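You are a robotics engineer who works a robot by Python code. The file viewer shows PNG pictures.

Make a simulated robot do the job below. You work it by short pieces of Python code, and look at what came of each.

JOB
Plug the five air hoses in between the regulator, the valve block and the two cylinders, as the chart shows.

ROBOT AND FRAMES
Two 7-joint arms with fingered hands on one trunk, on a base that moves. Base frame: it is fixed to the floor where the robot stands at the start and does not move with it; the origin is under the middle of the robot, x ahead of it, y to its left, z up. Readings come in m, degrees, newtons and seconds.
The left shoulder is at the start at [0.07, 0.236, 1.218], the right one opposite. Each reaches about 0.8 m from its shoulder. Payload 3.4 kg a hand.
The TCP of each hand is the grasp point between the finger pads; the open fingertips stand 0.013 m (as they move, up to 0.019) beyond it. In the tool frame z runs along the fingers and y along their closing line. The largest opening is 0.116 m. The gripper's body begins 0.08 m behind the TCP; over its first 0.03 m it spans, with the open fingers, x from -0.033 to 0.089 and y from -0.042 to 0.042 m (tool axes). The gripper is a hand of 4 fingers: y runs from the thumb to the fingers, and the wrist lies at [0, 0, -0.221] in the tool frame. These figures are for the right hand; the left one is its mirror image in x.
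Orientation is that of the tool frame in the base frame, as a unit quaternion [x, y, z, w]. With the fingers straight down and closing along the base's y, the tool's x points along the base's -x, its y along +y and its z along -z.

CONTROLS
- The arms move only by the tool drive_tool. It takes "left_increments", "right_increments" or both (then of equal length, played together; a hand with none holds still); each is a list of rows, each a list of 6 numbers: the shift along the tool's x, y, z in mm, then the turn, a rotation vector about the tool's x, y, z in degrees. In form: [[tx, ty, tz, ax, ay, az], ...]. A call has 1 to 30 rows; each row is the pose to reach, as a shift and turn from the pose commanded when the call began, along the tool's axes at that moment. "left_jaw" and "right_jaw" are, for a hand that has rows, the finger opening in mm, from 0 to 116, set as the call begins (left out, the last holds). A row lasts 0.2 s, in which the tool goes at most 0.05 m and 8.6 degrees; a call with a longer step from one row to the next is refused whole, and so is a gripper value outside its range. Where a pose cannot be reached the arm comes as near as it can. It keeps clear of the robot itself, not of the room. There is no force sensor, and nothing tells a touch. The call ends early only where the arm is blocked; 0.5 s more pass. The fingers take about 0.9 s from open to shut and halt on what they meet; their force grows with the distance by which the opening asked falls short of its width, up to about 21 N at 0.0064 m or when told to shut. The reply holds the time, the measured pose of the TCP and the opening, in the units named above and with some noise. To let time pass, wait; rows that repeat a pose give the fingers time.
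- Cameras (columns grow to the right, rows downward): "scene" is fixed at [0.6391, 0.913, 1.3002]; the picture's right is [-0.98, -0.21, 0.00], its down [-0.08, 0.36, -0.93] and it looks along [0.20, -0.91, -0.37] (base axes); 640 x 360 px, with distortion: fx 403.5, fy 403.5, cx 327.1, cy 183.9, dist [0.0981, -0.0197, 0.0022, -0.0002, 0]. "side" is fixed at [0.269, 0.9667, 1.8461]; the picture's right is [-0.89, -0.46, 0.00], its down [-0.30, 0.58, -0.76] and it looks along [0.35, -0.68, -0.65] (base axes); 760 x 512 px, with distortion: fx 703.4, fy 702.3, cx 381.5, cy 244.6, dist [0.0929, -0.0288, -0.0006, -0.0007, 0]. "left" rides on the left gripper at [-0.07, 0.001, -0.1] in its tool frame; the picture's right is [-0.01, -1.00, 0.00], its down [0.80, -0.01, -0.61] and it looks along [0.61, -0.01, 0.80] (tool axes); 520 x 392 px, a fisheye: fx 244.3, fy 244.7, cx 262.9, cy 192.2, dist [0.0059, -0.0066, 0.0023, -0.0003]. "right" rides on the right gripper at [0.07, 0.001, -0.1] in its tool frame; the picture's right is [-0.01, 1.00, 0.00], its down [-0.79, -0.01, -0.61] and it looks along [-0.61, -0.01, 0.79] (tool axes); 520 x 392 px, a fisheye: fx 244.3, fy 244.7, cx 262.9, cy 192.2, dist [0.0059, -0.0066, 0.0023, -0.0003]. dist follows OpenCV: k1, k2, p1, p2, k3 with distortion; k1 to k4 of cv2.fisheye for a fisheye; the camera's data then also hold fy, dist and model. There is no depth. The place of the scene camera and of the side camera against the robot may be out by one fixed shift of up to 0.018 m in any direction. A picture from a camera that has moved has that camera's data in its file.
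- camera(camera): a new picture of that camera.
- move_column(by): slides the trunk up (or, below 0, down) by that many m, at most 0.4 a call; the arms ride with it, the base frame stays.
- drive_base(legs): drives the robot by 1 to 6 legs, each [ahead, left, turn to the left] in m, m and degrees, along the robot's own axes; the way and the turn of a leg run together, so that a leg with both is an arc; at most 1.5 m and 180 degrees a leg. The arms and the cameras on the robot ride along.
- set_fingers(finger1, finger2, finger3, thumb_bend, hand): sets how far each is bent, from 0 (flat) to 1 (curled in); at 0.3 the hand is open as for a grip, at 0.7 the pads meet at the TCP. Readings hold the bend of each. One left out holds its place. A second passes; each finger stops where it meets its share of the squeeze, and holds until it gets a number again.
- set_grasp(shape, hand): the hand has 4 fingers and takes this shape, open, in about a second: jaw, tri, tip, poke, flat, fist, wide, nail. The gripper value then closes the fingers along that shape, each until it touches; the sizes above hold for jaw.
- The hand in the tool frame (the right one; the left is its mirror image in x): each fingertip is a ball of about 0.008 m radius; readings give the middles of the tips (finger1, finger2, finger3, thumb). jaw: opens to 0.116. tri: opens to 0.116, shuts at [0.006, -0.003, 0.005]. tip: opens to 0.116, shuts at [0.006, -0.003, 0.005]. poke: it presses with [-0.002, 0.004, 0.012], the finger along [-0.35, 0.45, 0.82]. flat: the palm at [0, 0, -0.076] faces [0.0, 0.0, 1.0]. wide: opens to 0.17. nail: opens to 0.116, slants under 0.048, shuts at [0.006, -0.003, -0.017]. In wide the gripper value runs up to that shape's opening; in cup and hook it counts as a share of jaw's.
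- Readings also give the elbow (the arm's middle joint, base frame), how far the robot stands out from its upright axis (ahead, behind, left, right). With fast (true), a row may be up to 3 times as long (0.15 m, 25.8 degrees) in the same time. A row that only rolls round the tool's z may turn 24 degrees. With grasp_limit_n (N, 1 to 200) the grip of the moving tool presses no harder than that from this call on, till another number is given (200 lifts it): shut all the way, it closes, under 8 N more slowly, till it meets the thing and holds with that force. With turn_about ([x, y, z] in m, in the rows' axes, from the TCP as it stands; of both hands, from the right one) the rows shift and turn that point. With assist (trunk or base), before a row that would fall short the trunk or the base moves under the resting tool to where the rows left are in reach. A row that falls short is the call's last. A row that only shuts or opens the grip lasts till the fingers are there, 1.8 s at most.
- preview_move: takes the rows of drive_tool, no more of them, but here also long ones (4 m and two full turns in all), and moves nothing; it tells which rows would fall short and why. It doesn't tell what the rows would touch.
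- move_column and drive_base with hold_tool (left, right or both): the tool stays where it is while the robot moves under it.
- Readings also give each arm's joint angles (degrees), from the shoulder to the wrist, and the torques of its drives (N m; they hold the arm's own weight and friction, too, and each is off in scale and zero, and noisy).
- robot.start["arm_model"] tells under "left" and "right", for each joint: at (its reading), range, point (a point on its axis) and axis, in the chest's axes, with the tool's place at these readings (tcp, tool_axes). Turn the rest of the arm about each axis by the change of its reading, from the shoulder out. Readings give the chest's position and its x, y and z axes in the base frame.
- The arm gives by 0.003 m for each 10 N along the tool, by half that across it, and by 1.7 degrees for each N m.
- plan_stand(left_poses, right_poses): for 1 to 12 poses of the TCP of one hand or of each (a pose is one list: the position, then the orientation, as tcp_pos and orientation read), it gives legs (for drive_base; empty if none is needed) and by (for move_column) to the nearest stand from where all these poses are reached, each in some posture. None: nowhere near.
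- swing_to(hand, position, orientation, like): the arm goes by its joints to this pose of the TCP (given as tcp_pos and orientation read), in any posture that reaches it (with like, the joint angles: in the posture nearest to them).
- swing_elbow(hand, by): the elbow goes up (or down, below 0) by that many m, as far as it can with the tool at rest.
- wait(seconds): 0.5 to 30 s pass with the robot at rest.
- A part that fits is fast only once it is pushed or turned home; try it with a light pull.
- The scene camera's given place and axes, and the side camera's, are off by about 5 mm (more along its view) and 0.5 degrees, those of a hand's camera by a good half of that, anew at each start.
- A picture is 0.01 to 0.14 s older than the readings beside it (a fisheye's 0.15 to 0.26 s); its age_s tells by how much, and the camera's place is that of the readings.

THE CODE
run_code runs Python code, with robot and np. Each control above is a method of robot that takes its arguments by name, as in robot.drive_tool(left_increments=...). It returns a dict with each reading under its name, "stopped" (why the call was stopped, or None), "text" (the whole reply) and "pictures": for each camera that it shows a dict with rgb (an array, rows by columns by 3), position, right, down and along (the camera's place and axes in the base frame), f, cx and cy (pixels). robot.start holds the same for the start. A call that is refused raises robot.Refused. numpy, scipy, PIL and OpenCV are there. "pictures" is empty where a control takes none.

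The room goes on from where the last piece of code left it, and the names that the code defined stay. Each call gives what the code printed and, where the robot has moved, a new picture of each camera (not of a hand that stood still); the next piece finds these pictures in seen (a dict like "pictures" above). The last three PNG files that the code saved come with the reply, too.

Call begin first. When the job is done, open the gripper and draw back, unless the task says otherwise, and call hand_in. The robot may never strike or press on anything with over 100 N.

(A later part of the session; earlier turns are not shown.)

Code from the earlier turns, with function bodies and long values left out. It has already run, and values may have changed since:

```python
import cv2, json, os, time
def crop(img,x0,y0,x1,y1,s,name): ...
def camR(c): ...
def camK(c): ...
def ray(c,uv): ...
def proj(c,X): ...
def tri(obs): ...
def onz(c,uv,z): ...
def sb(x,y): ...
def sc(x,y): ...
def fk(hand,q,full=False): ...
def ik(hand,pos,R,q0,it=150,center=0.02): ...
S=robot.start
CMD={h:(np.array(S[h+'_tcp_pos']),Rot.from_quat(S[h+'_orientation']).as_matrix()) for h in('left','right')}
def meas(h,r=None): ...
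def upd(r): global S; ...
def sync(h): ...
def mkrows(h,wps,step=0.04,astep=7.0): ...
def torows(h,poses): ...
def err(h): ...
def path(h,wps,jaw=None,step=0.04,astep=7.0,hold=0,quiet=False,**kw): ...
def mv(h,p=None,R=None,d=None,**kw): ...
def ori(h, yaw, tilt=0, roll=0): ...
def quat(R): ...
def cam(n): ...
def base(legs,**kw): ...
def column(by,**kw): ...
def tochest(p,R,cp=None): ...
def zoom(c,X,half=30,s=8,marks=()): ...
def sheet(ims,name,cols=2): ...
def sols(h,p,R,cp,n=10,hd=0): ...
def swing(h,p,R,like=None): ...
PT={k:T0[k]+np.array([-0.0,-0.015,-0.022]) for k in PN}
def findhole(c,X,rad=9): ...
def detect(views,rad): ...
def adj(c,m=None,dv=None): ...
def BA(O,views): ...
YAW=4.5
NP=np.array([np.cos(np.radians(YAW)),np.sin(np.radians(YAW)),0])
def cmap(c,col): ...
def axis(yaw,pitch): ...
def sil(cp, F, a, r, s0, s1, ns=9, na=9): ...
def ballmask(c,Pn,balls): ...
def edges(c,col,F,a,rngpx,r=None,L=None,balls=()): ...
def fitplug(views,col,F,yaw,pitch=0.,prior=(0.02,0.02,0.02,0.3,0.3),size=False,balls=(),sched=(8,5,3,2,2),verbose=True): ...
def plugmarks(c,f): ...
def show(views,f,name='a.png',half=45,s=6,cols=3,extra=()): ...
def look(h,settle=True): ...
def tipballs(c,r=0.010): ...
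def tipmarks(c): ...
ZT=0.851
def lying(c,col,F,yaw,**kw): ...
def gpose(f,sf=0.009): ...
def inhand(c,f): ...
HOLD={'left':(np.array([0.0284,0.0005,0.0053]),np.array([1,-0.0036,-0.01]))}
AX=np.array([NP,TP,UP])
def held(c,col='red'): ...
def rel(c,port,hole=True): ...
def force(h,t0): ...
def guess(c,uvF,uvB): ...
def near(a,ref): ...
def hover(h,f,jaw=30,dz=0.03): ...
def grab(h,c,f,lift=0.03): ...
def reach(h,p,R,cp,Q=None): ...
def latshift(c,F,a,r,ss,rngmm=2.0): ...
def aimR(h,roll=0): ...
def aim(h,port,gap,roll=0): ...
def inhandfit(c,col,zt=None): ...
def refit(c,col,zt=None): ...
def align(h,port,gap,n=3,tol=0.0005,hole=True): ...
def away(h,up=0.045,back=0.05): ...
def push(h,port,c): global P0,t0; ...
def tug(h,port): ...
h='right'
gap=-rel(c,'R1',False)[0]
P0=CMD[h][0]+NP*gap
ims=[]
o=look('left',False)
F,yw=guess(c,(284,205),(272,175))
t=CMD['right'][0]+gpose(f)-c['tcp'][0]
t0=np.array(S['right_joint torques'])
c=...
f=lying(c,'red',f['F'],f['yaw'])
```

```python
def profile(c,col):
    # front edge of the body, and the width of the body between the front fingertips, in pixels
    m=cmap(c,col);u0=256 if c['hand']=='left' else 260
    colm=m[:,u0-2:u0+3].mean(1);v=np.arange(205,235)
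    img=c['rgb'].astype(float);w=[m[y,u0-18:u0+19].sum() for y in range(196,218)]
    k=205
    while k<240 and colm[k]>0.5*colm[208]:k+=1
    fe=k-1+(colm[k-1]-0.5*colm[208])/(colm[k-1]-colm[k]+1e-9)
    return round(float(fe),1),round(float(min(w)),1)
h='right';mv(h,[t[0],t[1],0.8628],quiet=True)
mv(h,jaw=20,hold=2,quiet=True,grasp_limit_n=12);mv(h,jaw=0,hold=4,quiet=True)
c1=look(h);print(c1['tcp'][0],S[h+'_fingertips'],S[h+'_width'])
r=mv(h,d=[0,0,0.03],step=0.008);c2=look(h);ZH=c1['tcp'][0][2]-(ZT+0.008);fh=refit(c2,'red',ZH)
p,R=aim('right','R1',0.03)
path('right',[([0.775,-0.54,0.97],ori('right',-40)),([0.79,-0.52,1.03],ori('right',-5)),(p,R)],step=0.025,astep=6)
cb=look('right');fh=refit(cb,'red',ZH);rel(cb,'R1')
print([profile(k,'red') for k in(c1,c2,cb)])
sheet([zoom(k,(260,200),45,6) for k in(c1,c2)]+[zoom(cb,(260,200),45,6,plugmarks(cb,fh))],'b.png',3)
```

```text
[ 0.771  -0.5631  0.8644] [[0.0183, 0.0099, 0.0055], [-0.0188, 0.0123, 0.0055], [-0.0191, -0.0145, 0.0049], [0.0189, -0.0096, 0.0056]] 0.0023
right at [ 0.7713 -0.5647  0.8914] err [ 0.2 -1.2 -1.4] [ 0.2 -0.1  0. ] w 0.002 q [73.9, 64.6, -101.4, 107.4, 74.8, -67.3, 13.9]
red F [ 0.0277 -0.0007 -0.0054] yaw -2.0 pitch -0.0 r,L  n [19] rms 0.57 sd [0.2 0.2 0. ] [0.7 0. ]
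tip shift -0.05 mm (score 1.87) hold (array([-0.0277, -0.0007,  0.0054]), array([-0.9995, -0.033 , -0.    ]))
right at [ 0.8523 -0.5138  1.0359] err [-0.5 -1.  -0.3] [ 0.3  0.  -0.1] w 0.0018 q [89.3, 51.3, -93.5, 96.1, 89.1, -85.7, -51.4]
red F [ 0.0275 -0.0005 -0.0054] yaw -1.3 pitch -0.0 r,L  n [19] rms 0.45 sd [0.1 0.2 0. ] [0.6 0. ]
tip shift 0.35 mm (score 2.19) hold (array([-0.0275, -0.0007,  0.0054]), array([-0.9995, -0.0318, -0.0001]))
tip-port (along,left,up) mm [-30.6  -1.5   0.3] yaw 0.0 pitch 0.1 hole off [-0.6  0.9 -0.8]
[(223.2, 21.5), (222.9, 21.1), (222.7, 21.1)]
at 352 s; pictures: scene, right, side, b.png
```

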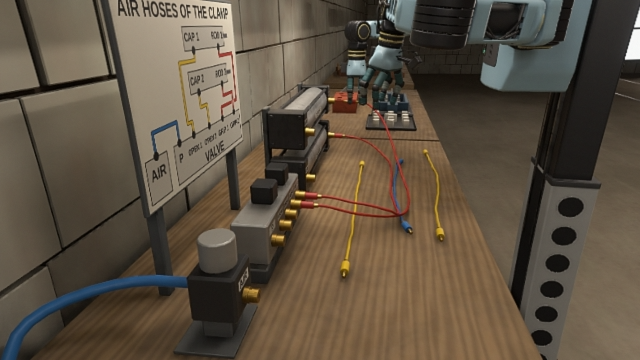

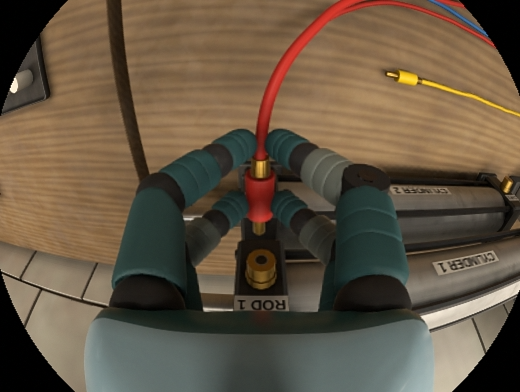

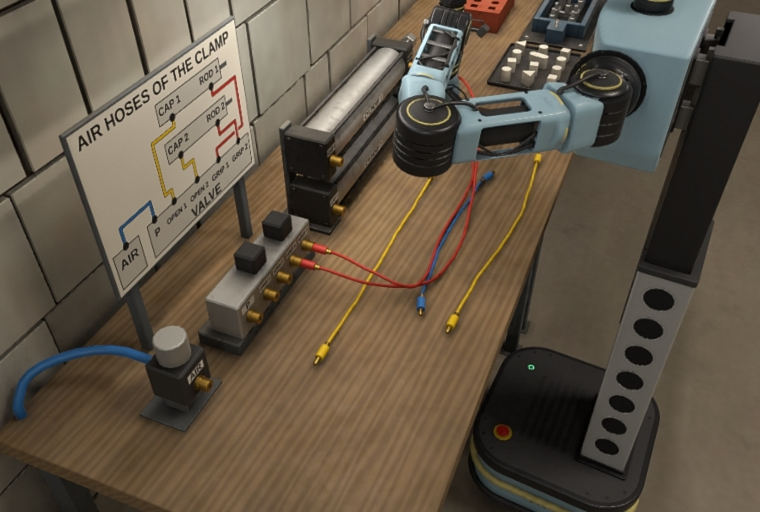

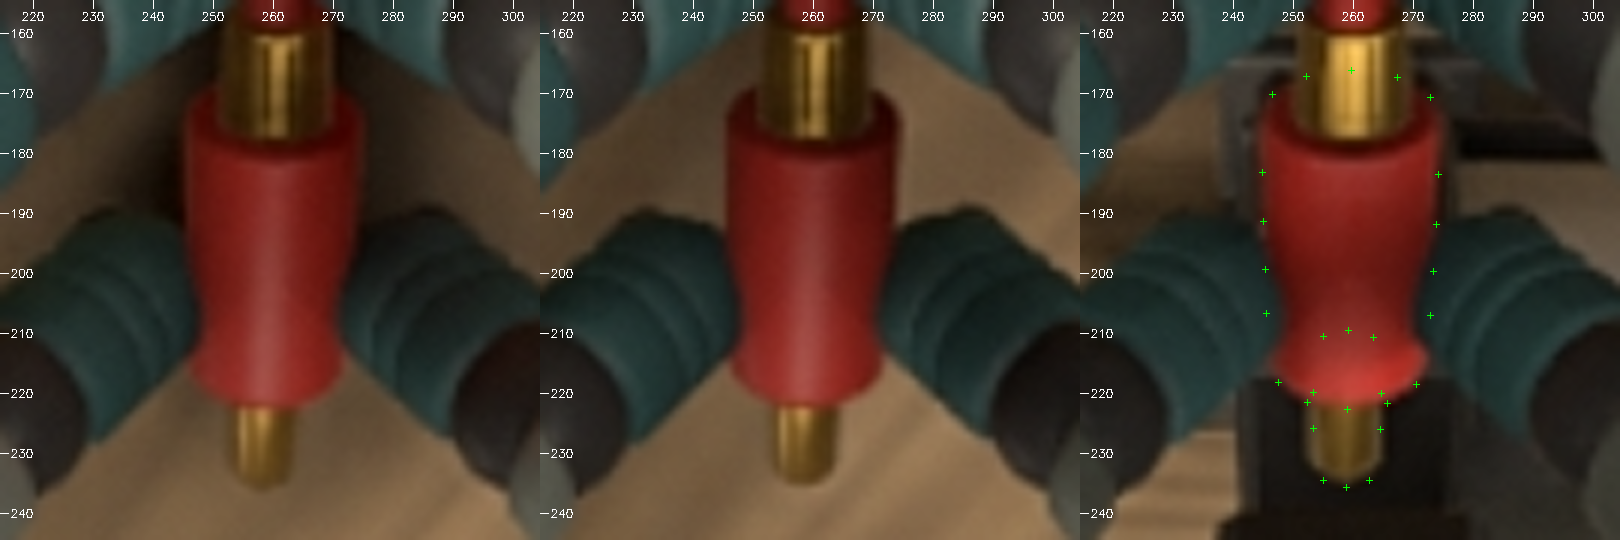

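```python
def push(h,port,c,col):
    global P0,t0
    gap=-rel(c,port,False)[0];P0=CMD[h][0]+NP*gap;ims=[];ok=False
    mv(h,P0-NP*0.003,step=0.004,quiet=True);t0=np.array(S[h+'_joint torques']);last=0;pf0=profile(c,col)
    for d in(0.003,0.008,0.012,0.018,0.021,0.023,0.025,0.027):
        kw=dict(grasp_limit_n=200,jaw=0) if d==0.018 else {}
        if mv(h,P0+NP*d,step=0.002,quiet=True,**kw) is None:break
        c=look(h,False);e=rel(c,port,False);Fo=AX@force(h,t0);pf=profile(c,col)
        print('   cmd',d,'lag',np.round(AX@(c['tcp'][0]-CMD[h][0])*1000,1),'F',np.round(Fo,1),pf)
        ims.append(zoom(c,(258,220),40,5))
        if d<=0.008 and (Fo[0]>9 or pf[1]<pf0[1]-4):print('trouble at the mouth');break
        if e[0]>0.015 and last>0.015 and Fo[0]>13:ok=True;break
        if Fo[0]>26:break
        last=e[0]
    sheet(ims,'a.png',4);return ok,d,e
mv('right',*aim('right','R1',0.013),step=0.01)
c=align('right','R1',0.012,2);print(profile(c,'red'))
print(push('right','R1',c,'red'))
```

```text
right at [ 0.8695 -0.5123  1.0365] err [-0.3 -0.9  0.3] [ 0.4 -0.1 -0. ] w 0.0018 q [89.0, 48.3, -93.0, 91.0, 89.3, -85.9, -53.5]
tip-port (along,left,up) mm [-11.3  -1.7  -0.1] yaw -0.0 pitch 0.2 hole off [-0.3  1.  -0.3]
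tip-port (along,left,up) mm [-12.7   0.2   0.8] yaw -0.0 pitch 0.1 hole off [-0.5  0.3 -0.6]
(222.6, 21.0)
tip-port (along,left,up) mm [-13.1   0.4   0.3] yaw -0.0 pitch 0.1 
tip-port (along,left,up) mm [2.8 0.2 0.2] yaw -0.2 pitch 0.1 
   cmd 0.003 lag [ 0.4 -1.4 -0.7] F [ 0.7  0.2 -0.2] (222.7, 21.1)
tip-port (along,left,up) mm [6.6 0.8 0.5] yaw 0.0 pitch -0.0 
   cmd 0.008 lag [-0.8 -1.  -0.2] F [ 2.1 -0.8  2.4] (222.1, 20.8)
tip-port (along,left,up) mm [9.7 1.5 0.6] yaw 0.0 pitch -0.1 
   cmd 0.012 lag [-1.7 -0.3 -0. ] F [ 6.5 -0.   0.5] (221.8, 20.9)
tip-port (along,left,up) mm [12.3  0.6  1. ] yaw -0.0 pitch -0.3 
   cmd 0.018 lag [-5.  -1.1  0.6] F [14.7  0.4  1.4] (221.6, 19.9)
tip-port (along,left,up) mm [16.4  1.6  1. ] yaw 0.0 pitch -0.3 
   cmd 0.021 lag [-3.9 -0.2  0.5] F [12.9  0.3  0.5] (223.7, 19.9)
tip-port (along,left,up) mm [16.6  1.5  1. ] yaw 0.0 pitch -0.4 
   cmd 0.023 lag [-5.7 -0.2  0.6] F [15.9 -0.3  1.3] (223.0, 19.7)
(True, 0.023, array([0.0166, 0.0015, 0.001 ]))
at 361 s; pictures: scene, right, side, a.png
```

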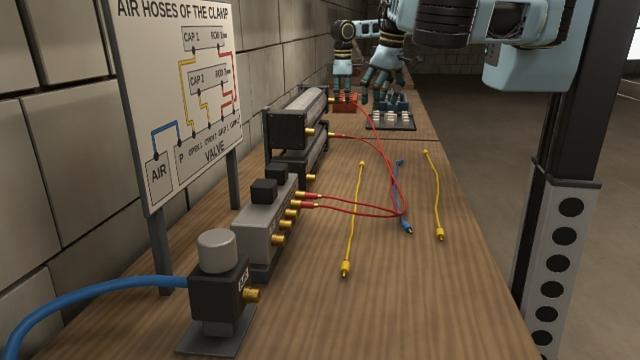

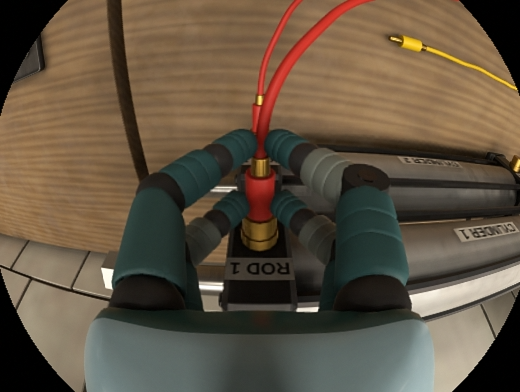

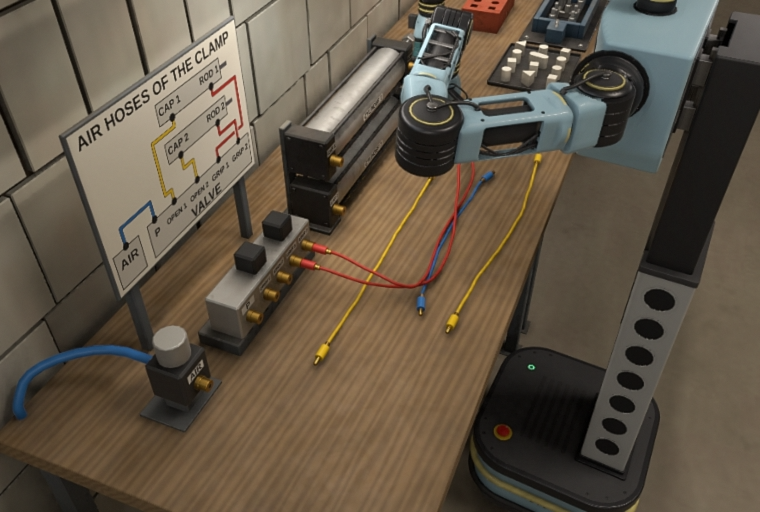

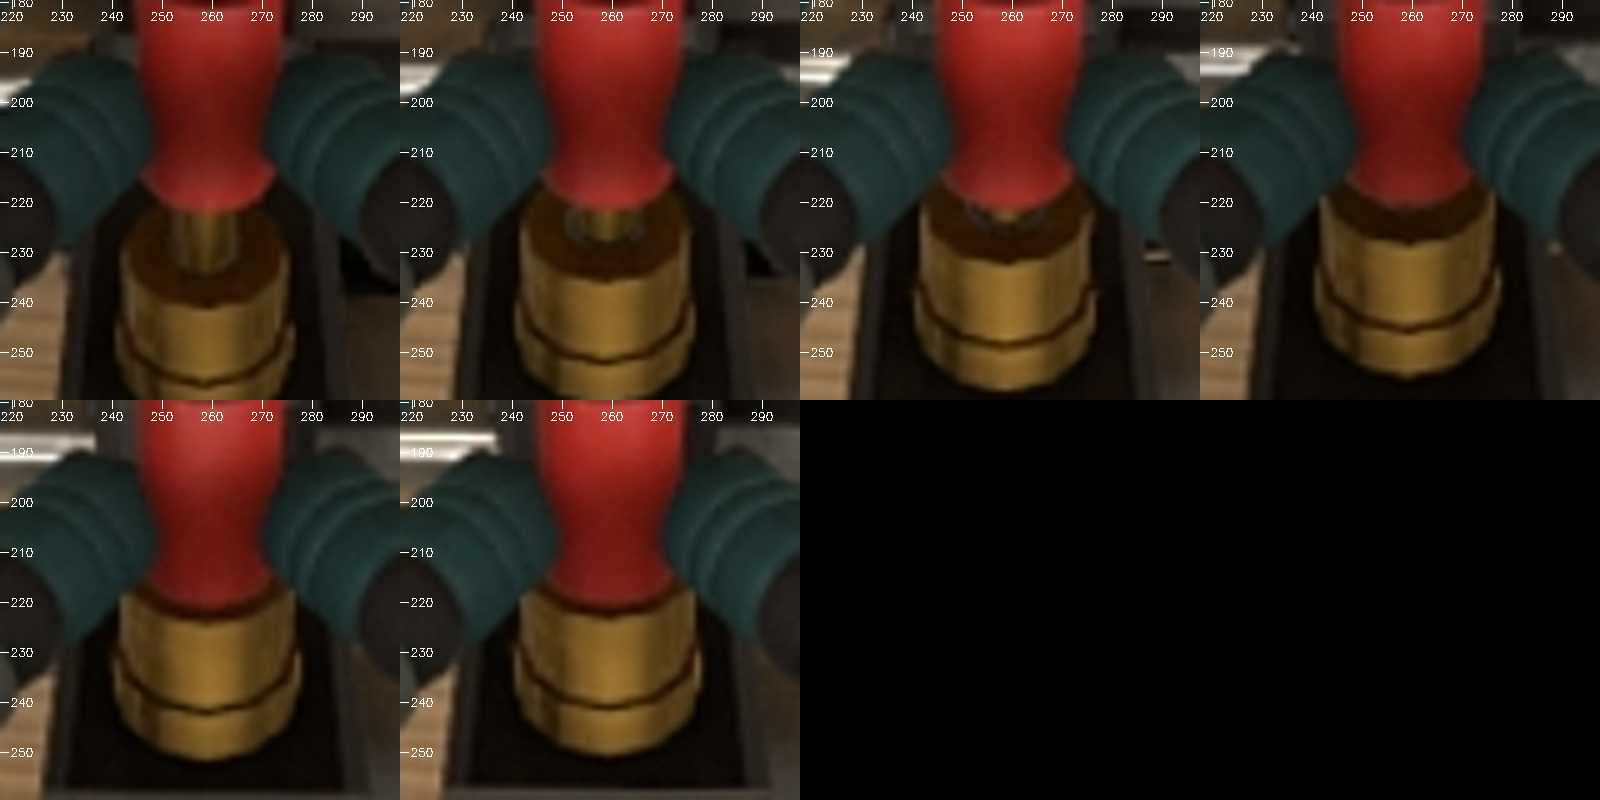

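```python
tug('right','R1');away('right')
mv('right',[0.74,-0.60,1.14],ori('right',YAW),quiet=True)
mv('left',[0.79,-0.30,1.0],ori('left',-85),jaw=30)
c=look('left');f=lying(c,'yellow',np.array([0.797,-0.345,0.859]),-85)
show([c],f,'a.png')
```

```text
tip-port (along,left,up) mm [16.2  1.5  1.1] yaw 0.0 pitch -0.1 
   cmd 0 lag [-0.7 -0.2  0.5] F [ 5.8 -1.   2.3]
tip-port (along,left,up) mm [15.4  0.9  0.5] yaw -0.1 pitch 0.2 
   cmd -0.004 lag [ 2.5 -0.7 -0.4] F [-5.6  0.   0.4]
tip-port (along,left,up) mm [15.5  1.8 -0.1] yaw -0.0 pitch 0.1 
   cmd -0.0005 lag [-0.9  0.1 -0.9] F [ 2.2 -0.8  1.3]
left at [ 0.7897 -0.3036  0.9997] err [-0.3 -3.6 -0.3] [0.2 0.1 0. ] w 0.0307 q [83.2, 11.3, -93.1, 88.1, 83.3, -85.4, -97.9]
yellow F [ 0.8012 -0.3524  0.8588] yaw -85.3 pitch -0.1 r,L  n [28] rms 0.41 sd [0.2 0.3 0.4] [0.8 0.6]
at 374 s; pictures: scene, right, left, side, b.png, a.png
```

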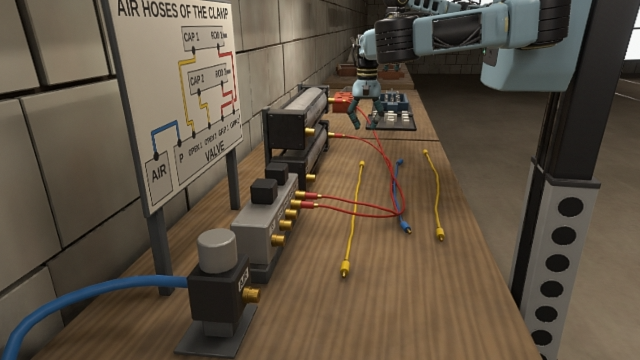

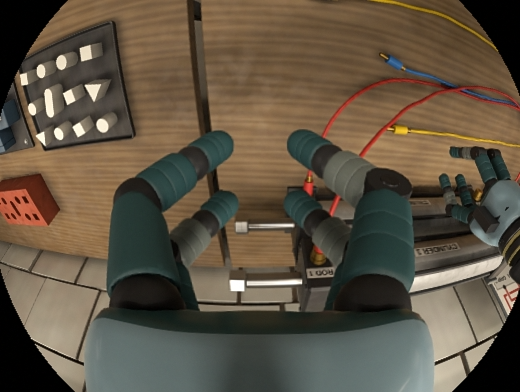

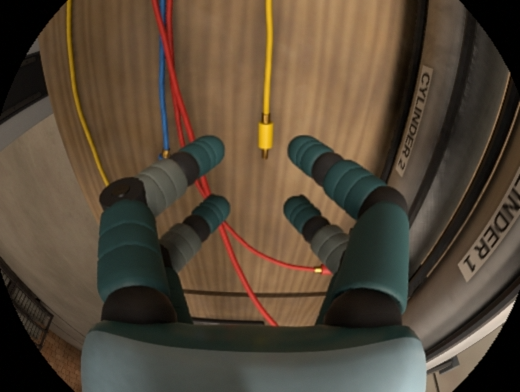

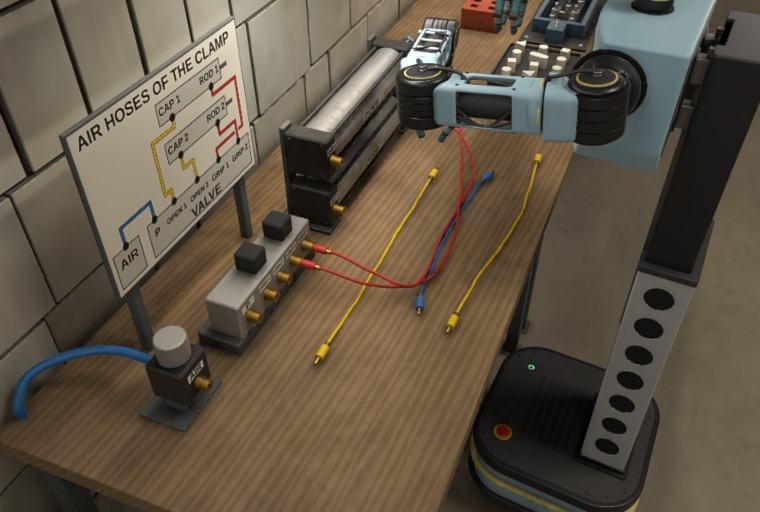

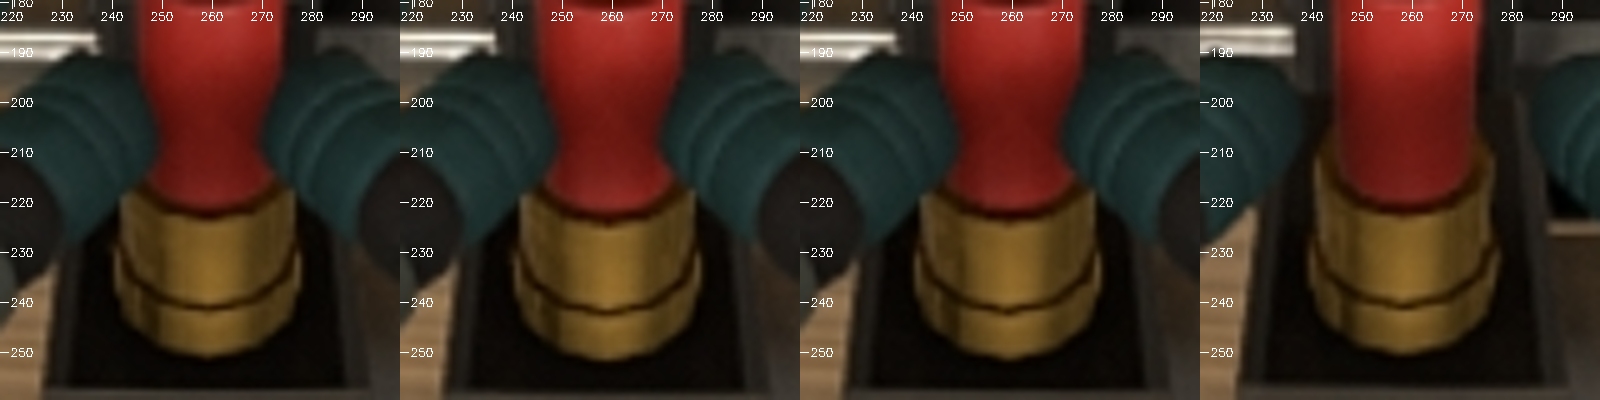

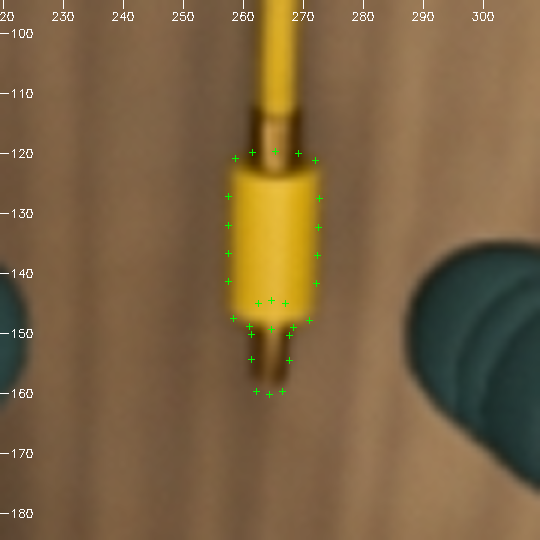

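```python
def grab(h,c,f,lift=0.03):
    global ZH
    e=gpose(f)-c['tcp'][0];t=CMD[h][0]+e
    mv(h,t+[0,0,0.004],step=0.01,quiet=True)
    c=look(h);f=lying(c,f['col'],f['F'],f['yaw']);e=gpose(f)-c['tcp'][0];print('last',np.round(e*1000,1))
    t=CMD[h][0]+e;t[2]=0.8626
    mv(h,t,step=0.003,quiet=True,hold=1)
    c0=look(h)
    mv(h,jaw=20,hold=2,quiet=True,grasp_limit_n=12);mv(h,jaw=0,hold=4,quiet=True)
    c1=look(h);ZH=c1['tcp'][0][2]-(ZT+0.008)
    r=mv(h,d=[0,0,lift],step=0.008);print(r[h+'_fingertips'])
    c2=look(h);fh=refit(c2,f['col'],ZH);print(profile(c1,f['col']),profile(c2,f['col']))
    sheet([zoom(c0,(260,190),55,6),zoom(c2,(260,190),55,6,plugmarks(c2,fh))],'a.png',2)
    return c2
c,f=hover('left',f)
print(reach('left',PT['C2']-0.027*NP,ori('left',YAW,0,-35),S['chest position']))
if np.linalg.norm((gpose(f)-c['tcp'][0])[:2])<0.003: c=grab('left',c,f)
```

```text
yellow F [ 0.8019 -0.3533  0.8576] yaw -85.3 pitch -0.5 r,L  n [30] rms 0.39 sd [0.1 0.4 0.7] [0.5 0.7]
yellow F [ 0.802  -0.3528  0.8576] yaw -86.2 pitch -0.5 r,L  n [30] rms 0.39 sd [0.1 0.4 0.7] [0.5 0.7]
left to go [  0.6   0.8 -28.9] [73.9, 2.7, -100.4, 72.4, 77.3, -75.1, -102.5]
(array([ 40.,  48., -51.,  78.,  94., -69., -73.]), np.float64(0.0), 46)
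yellow F [ 0.8008 -0.3526  0.8574] yaw -85.4 pitch -0.7 r,L  n [30] rms 0.28 sd [0.1 0.4 0.5] [0.4 0.8]
last [-0.  -1.2 -4.4]
left at [ 0.7991 -0.3251  0.8902] err [ 0.2 -2.9 -2.4] [ 0.3 -0.1 -0.1] w 0.003 q [73.2, 2.7, -99.8, 72.1, 76.5, -75.4, -102.8]
[[-0.0189, 0.0114, 0.0052], [0.0189, 0.0144, 0.0047], [0.0192, -0.0121, 0.0054], [-0.019, -0.0081, 0.0051]]
yellow F [ 0.0273 -0.0007 -0.0057] yaw 1.2 pitch -0.0 r,L  n [17] rms 0.53 sd [0.1 0.3 0. ] [0.8 0. ]
tip shift 0.70 mm (score 1.82) hold (array([0.0273, 0.0011, 0.0056]), array([ 1.   , -0.003, -0.001]))
(228.5, 22.5) (228.6, 22.3)
at 385 s; pictures: scene, left, side, a.png
```

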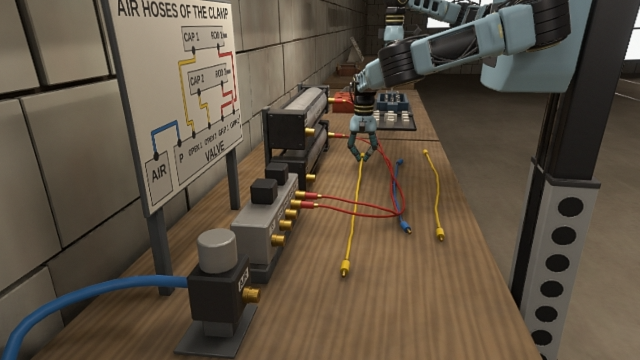

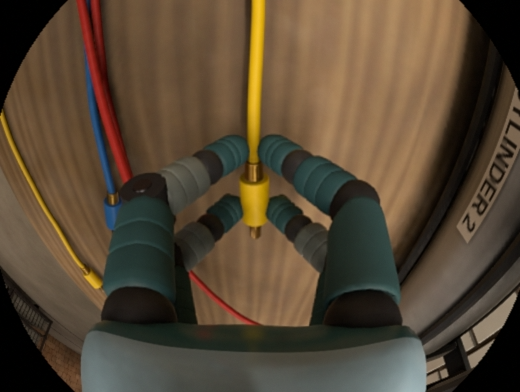

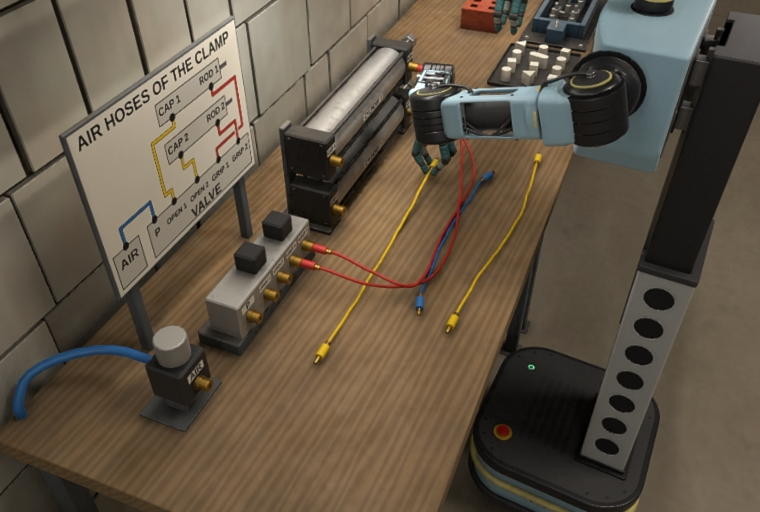

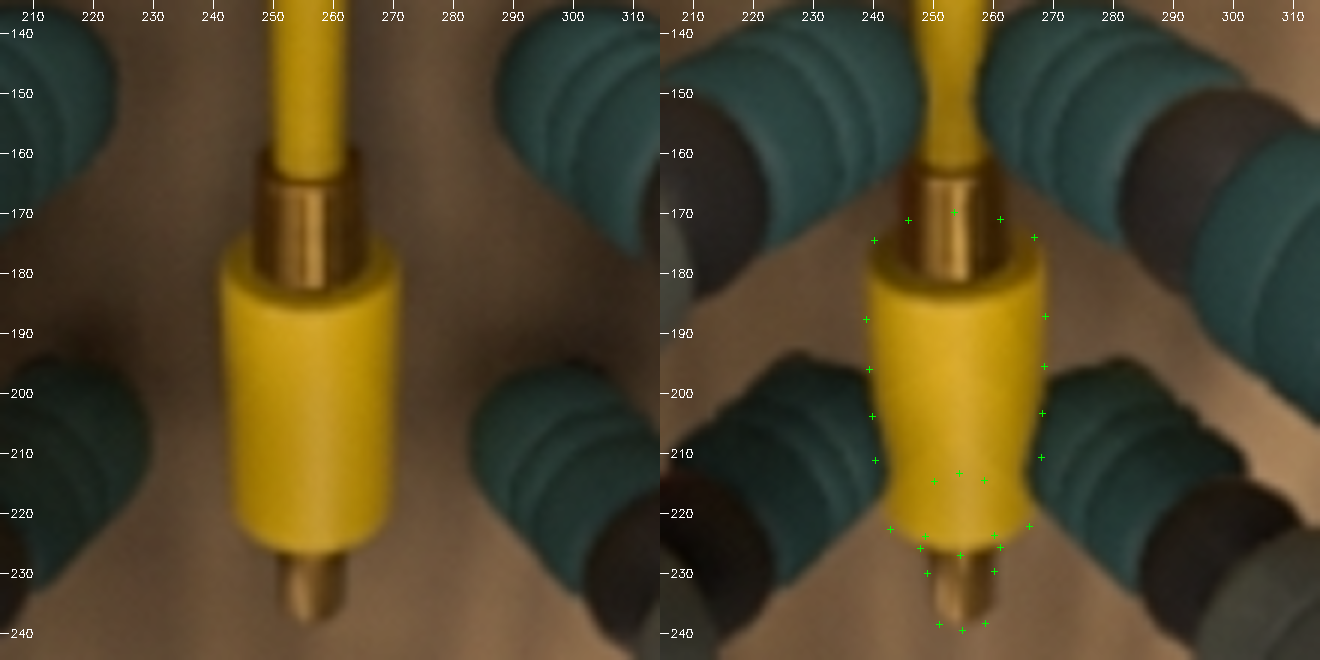

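```python
p,R=aim('left','C2',0.03,-35)
path('left',[([0.79,-0.29,0.95],ori('left',-60)),([0.78,-0.20,0.97],ori('left',-15)),([0.78,-0.10,0.95],ori('left',YAW,0,-15)),(p-NP*0.025+[0,0,0.008],R),(p,R)],step=0.025,astep=6)
cb=look('left');fh=refit(cb,'yellow',ZH);rel(cb,'C2');print(profile(cb,'yellow'))
sheet([zoom(cb,(260,220),60,7,plugmarks(cb,fh)+[PT['C2']])],'b.png',1)
```

```text
left at [ 0.8163 -0.0685  0.9098] err [ 0.1 -3.7 -0.1] [ 0.2  0.2 -0.2] w 0.003 q [59.2, 62.1, -83.8, 92.9, 109.1, -52.7, -70.5]
yellow F [ 0.0279 -0.0025 -0.0057] yaw -3.1 pitch -0.0 r,L  n [15] rms 0.60 sd [0.2 0.3 0. ] [0.7 0. ]
tip shift -1.50 mm (score 1.63) hold (array([0.0279, 0.0016, 0.0057]), array([0.9999, 0.014 , 0.0001]))
tip-port (along,left,up) mm [-29.3  -3.9   1.3] yaw -0.9 pitch 0.3 hole off [-0.7 -0.3 -0.9]
(228.7, 21.3)
at 391 s; pictures: scene, left, side, b.png
```

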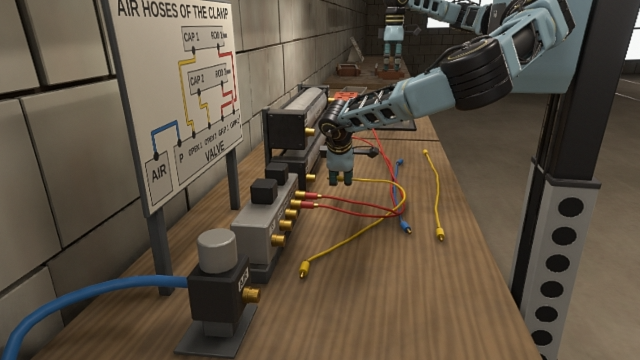

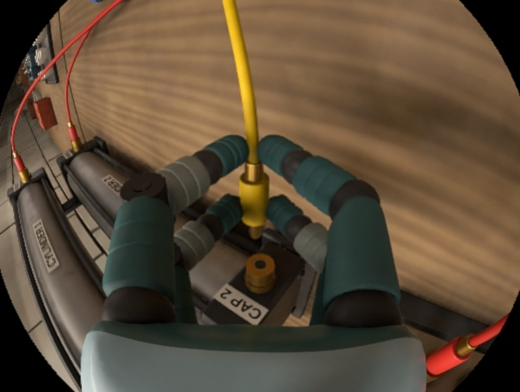

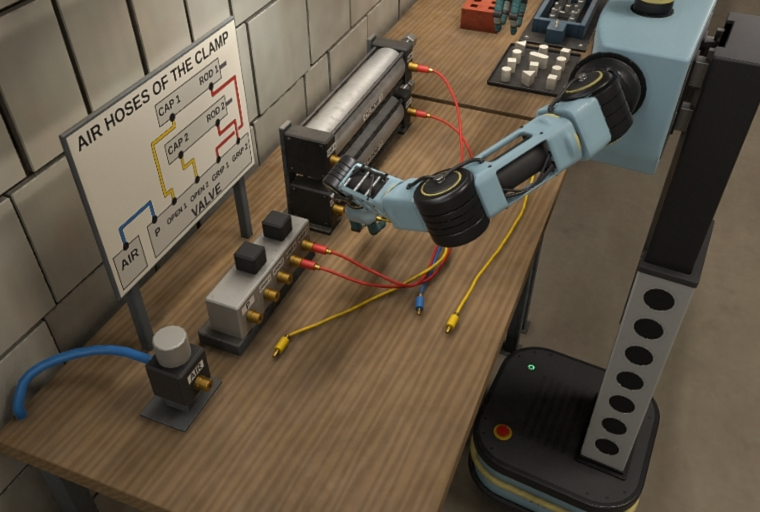

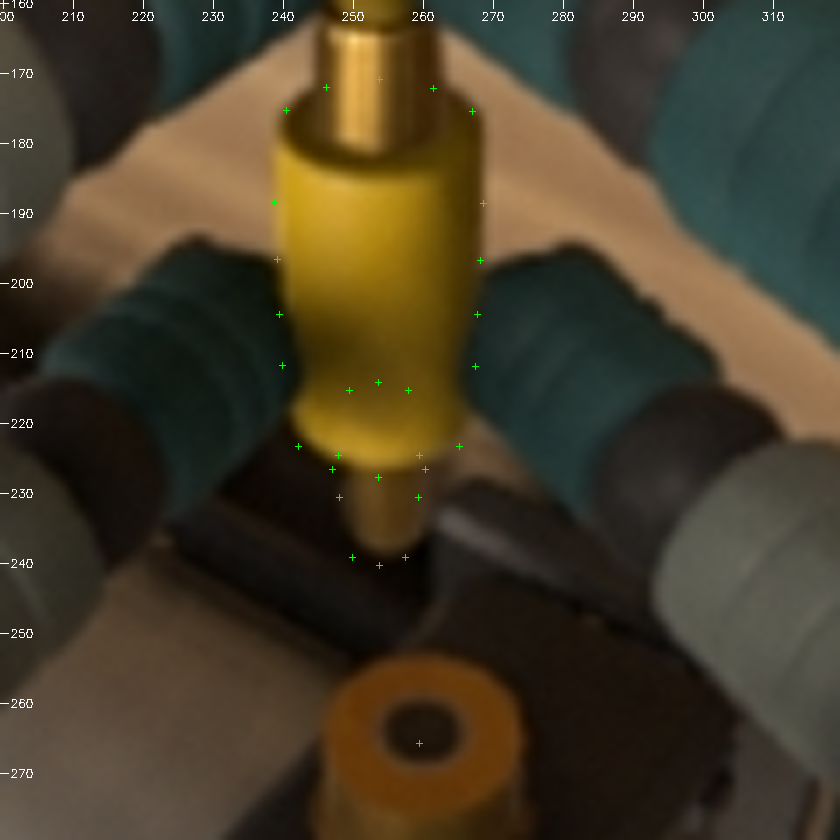

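```python
HOLD['left']=(np.array([0.0274,0.0011,0.0056]),np.array([1,-0.005,0]))
mv('left',*aim('left','C2',0.013,-35),step=0.01)
c=align('left','C2',0.012,3);print(profile(c,'yellow'))
sheet([zoom(c,(258,225),40,8,plugmarks(c,held(c))+[PT['C2']])],'b.png',1)
print(push('left','C2',c,'yellow'))
```

```text
left at [ 0.834  -0.0653  0.9096] err [ 0.9 -1.8 -0.2] [ 0.3 -0.   0. ] w 0.003 q [59.6, 59.6, -82.9, 88.7, 109.5, -54.1, -71.8]
tip-port (along,left,up) mm [-12.6  -3.1   1.1] yaw 0.1 pitch 0.2 hole off [ 0.2  1.2 -0.5]
tip-port (along,left,up) mm [-11.7  -0.4  -0.1] yaw 0.1 pitch 0.2 hole off [-0.3  0.5 -0.8]
tip-port (along,left,up) mm [-12.2   0.6   0.7] yaw 0.1 pitch 0.2 hole off [ 0.2  1.  -0.5]
tip-port (along,left,up) mm [-12.1   0.2   1.1] yaw 0.1 pitch 0.2 hole off [ 0.2  1.  -0.5]
(229.0, 21.6)
tip-port (along,left,up) mm [-12.    1.    0.7] yaw 0.1 pitch 0.2 
tip-port (along,left,up) mm [2.7 0.3 0. ] yaw 0.1 pitch 0.1 
   cmd 0.003 lag [ 0.2 -2.7  0. ] F [ 0.8 -0.4 -0.1] (229.6, 21.6)
tip-port (along,left,up) mm [6.6 0.3 0.2] yaw 0.1 pitch 0.0 
   cmd 0.008 lag [-1.  -2.8  0.3] F [ 4.3 -0.3  1.5] (228.2, 21.4)
tip-port (along,left,up) mm [11.5 -0.4 -0.3] yaw -0.0 pitch -0.0 
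   cmd 0.012 lag [ 0.  -3.4 -0.3] F [2.9 0.8 3.2] (226.8, 20.8)
tip-port (along,left,up) mm [12.9  0.6 -0.5] yaw -0.2 pitch -0.1 
   cmd 0.018 lag [-4.6 -2.3 -0.3] F [13.1 -0.1  0.9] (225.0, 20.4)
tip-port (along,left,up) mm [14.7 -0.1  0.1] yaw -0.3 pitch -0.2 
   cmd 0.021 lag [-5.8 -2.9  0.2] F [18.3 -0.5 -0.3] (225.4, 20.5)
tip-port (along,left,up) mm [18.3  0.3 -0.3] yaw -0.2 pitch -0.1 
   cmd 0.023 lag [-4.2 -2.6 -0.1] F [13.9 -0.8  1.4] (229.4, 20.4)
tip-port (along,left,up) mm [18.4  0.4 -0. ] yaw -0.3 pitch -0.1 
   cmd 0.025 lag [-6.1 -2.4  0.1] F [17.3 -1.7 -0.2] (225.8, 20.6)
(True, 0.025, array([ 0.0184,  0.0004, -0.    ]))
at 403 s; pictures: scene, left, side, b.png, a.png
```

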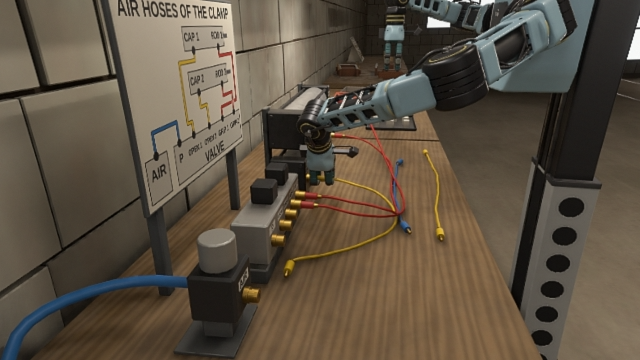

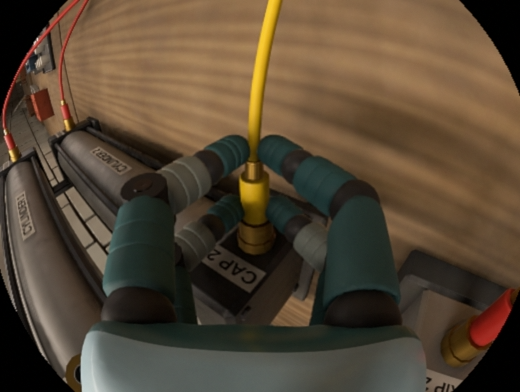

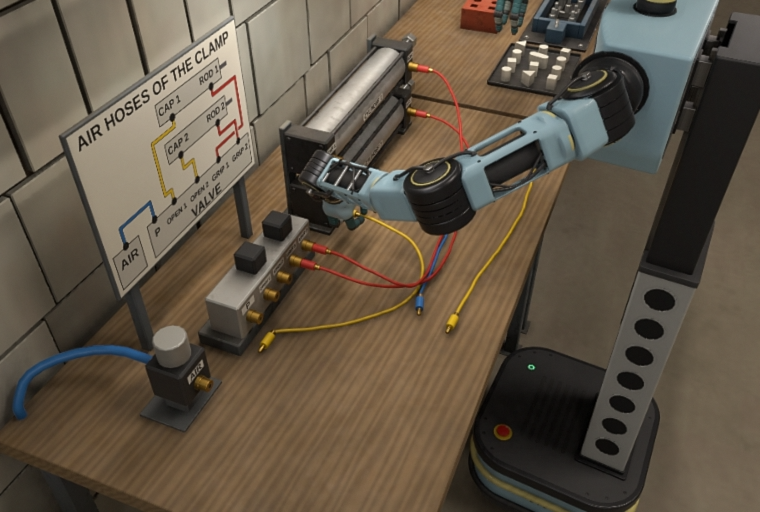

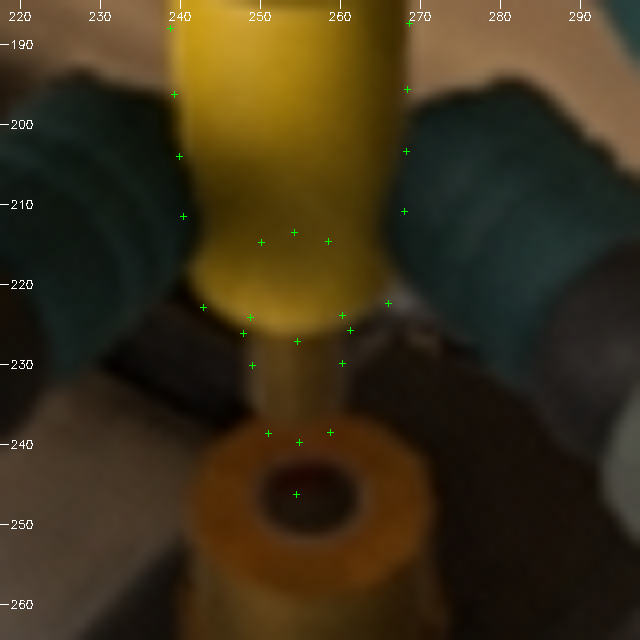

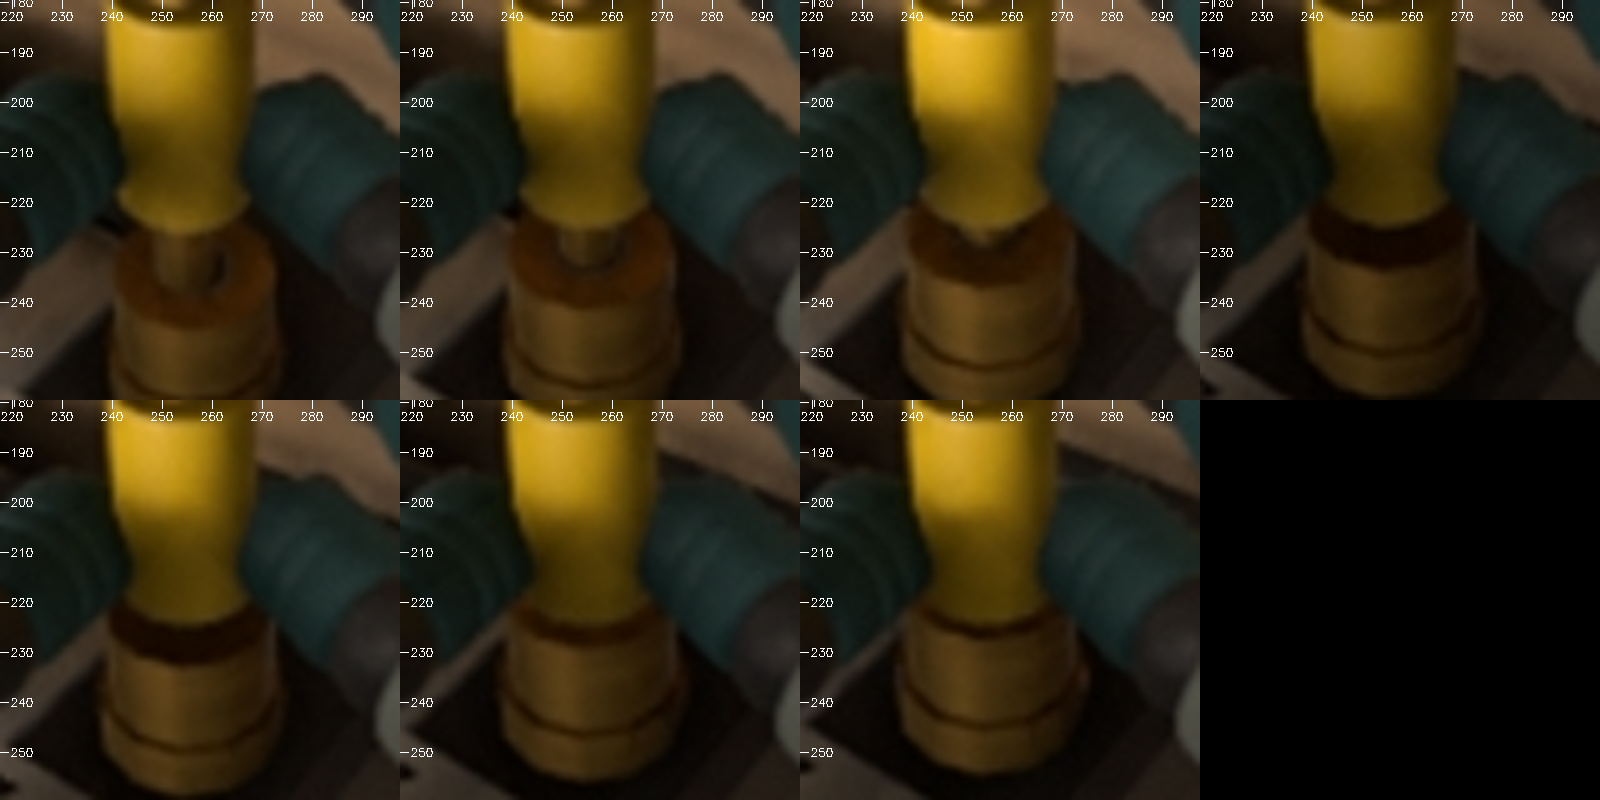

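```python
tug('left','C2');away('left')
mv('left',[0.72,-0.02,1.10],ori('left',YAW),quiet=True)
mv('right',[0.66,-0.55,1.16],quiet=True)
base([[-0.03,0.33,0]])
mv('left',[0.77,0.22,1.0],ori('left',40),jaw=60)
c=look('left');sheet([cv2.resize(c['rgb'],None,fx=2.5,fy=2.5,interpolation=cv2.INTER_CUBIC)],'a.png',1)
```

```text
tip-port (along,left,up) mm [17.5  0.4 -0.2] yaw -0.1 pitch 0.1 
   cmd 0 lag [-1.2 -2.5 -0.2] F [4.  0.5 2.2]
tip-port (along,left,up) mm [17.5 -0.2  0.1] yaw 0.1 pitch 0.2 
   cmd -0.004 lag [ 2.8 -3.2  0. ] F [-7.6 -0.4  3.3]
tip-port (along,left,up) mm [17.5  1.2 -0. ] yaw 0.0 pitch 0.1 
   cmd -0.0005 lag [-0.7 -1.8 -0. ] F [ 2.9 -1.2  1.2]
base [0.3195, 0.0551, 0.2] [0.323, 0.055, 1.2821] [0.689, 0.309, 1.0999] [0.6294, -0.2188, 1.1592]
left at [0.7714 0.2187 1.0004] err [ 1.4 -1.3  0.4] [-0.1  0.1 -0.1] w 0.0594 q [75.2, 46.3, -83.3, 107.3, 78.9, -89.0, 10.1]
at 421 s; pictures: scene, right, left, side, b.png, a.png
```

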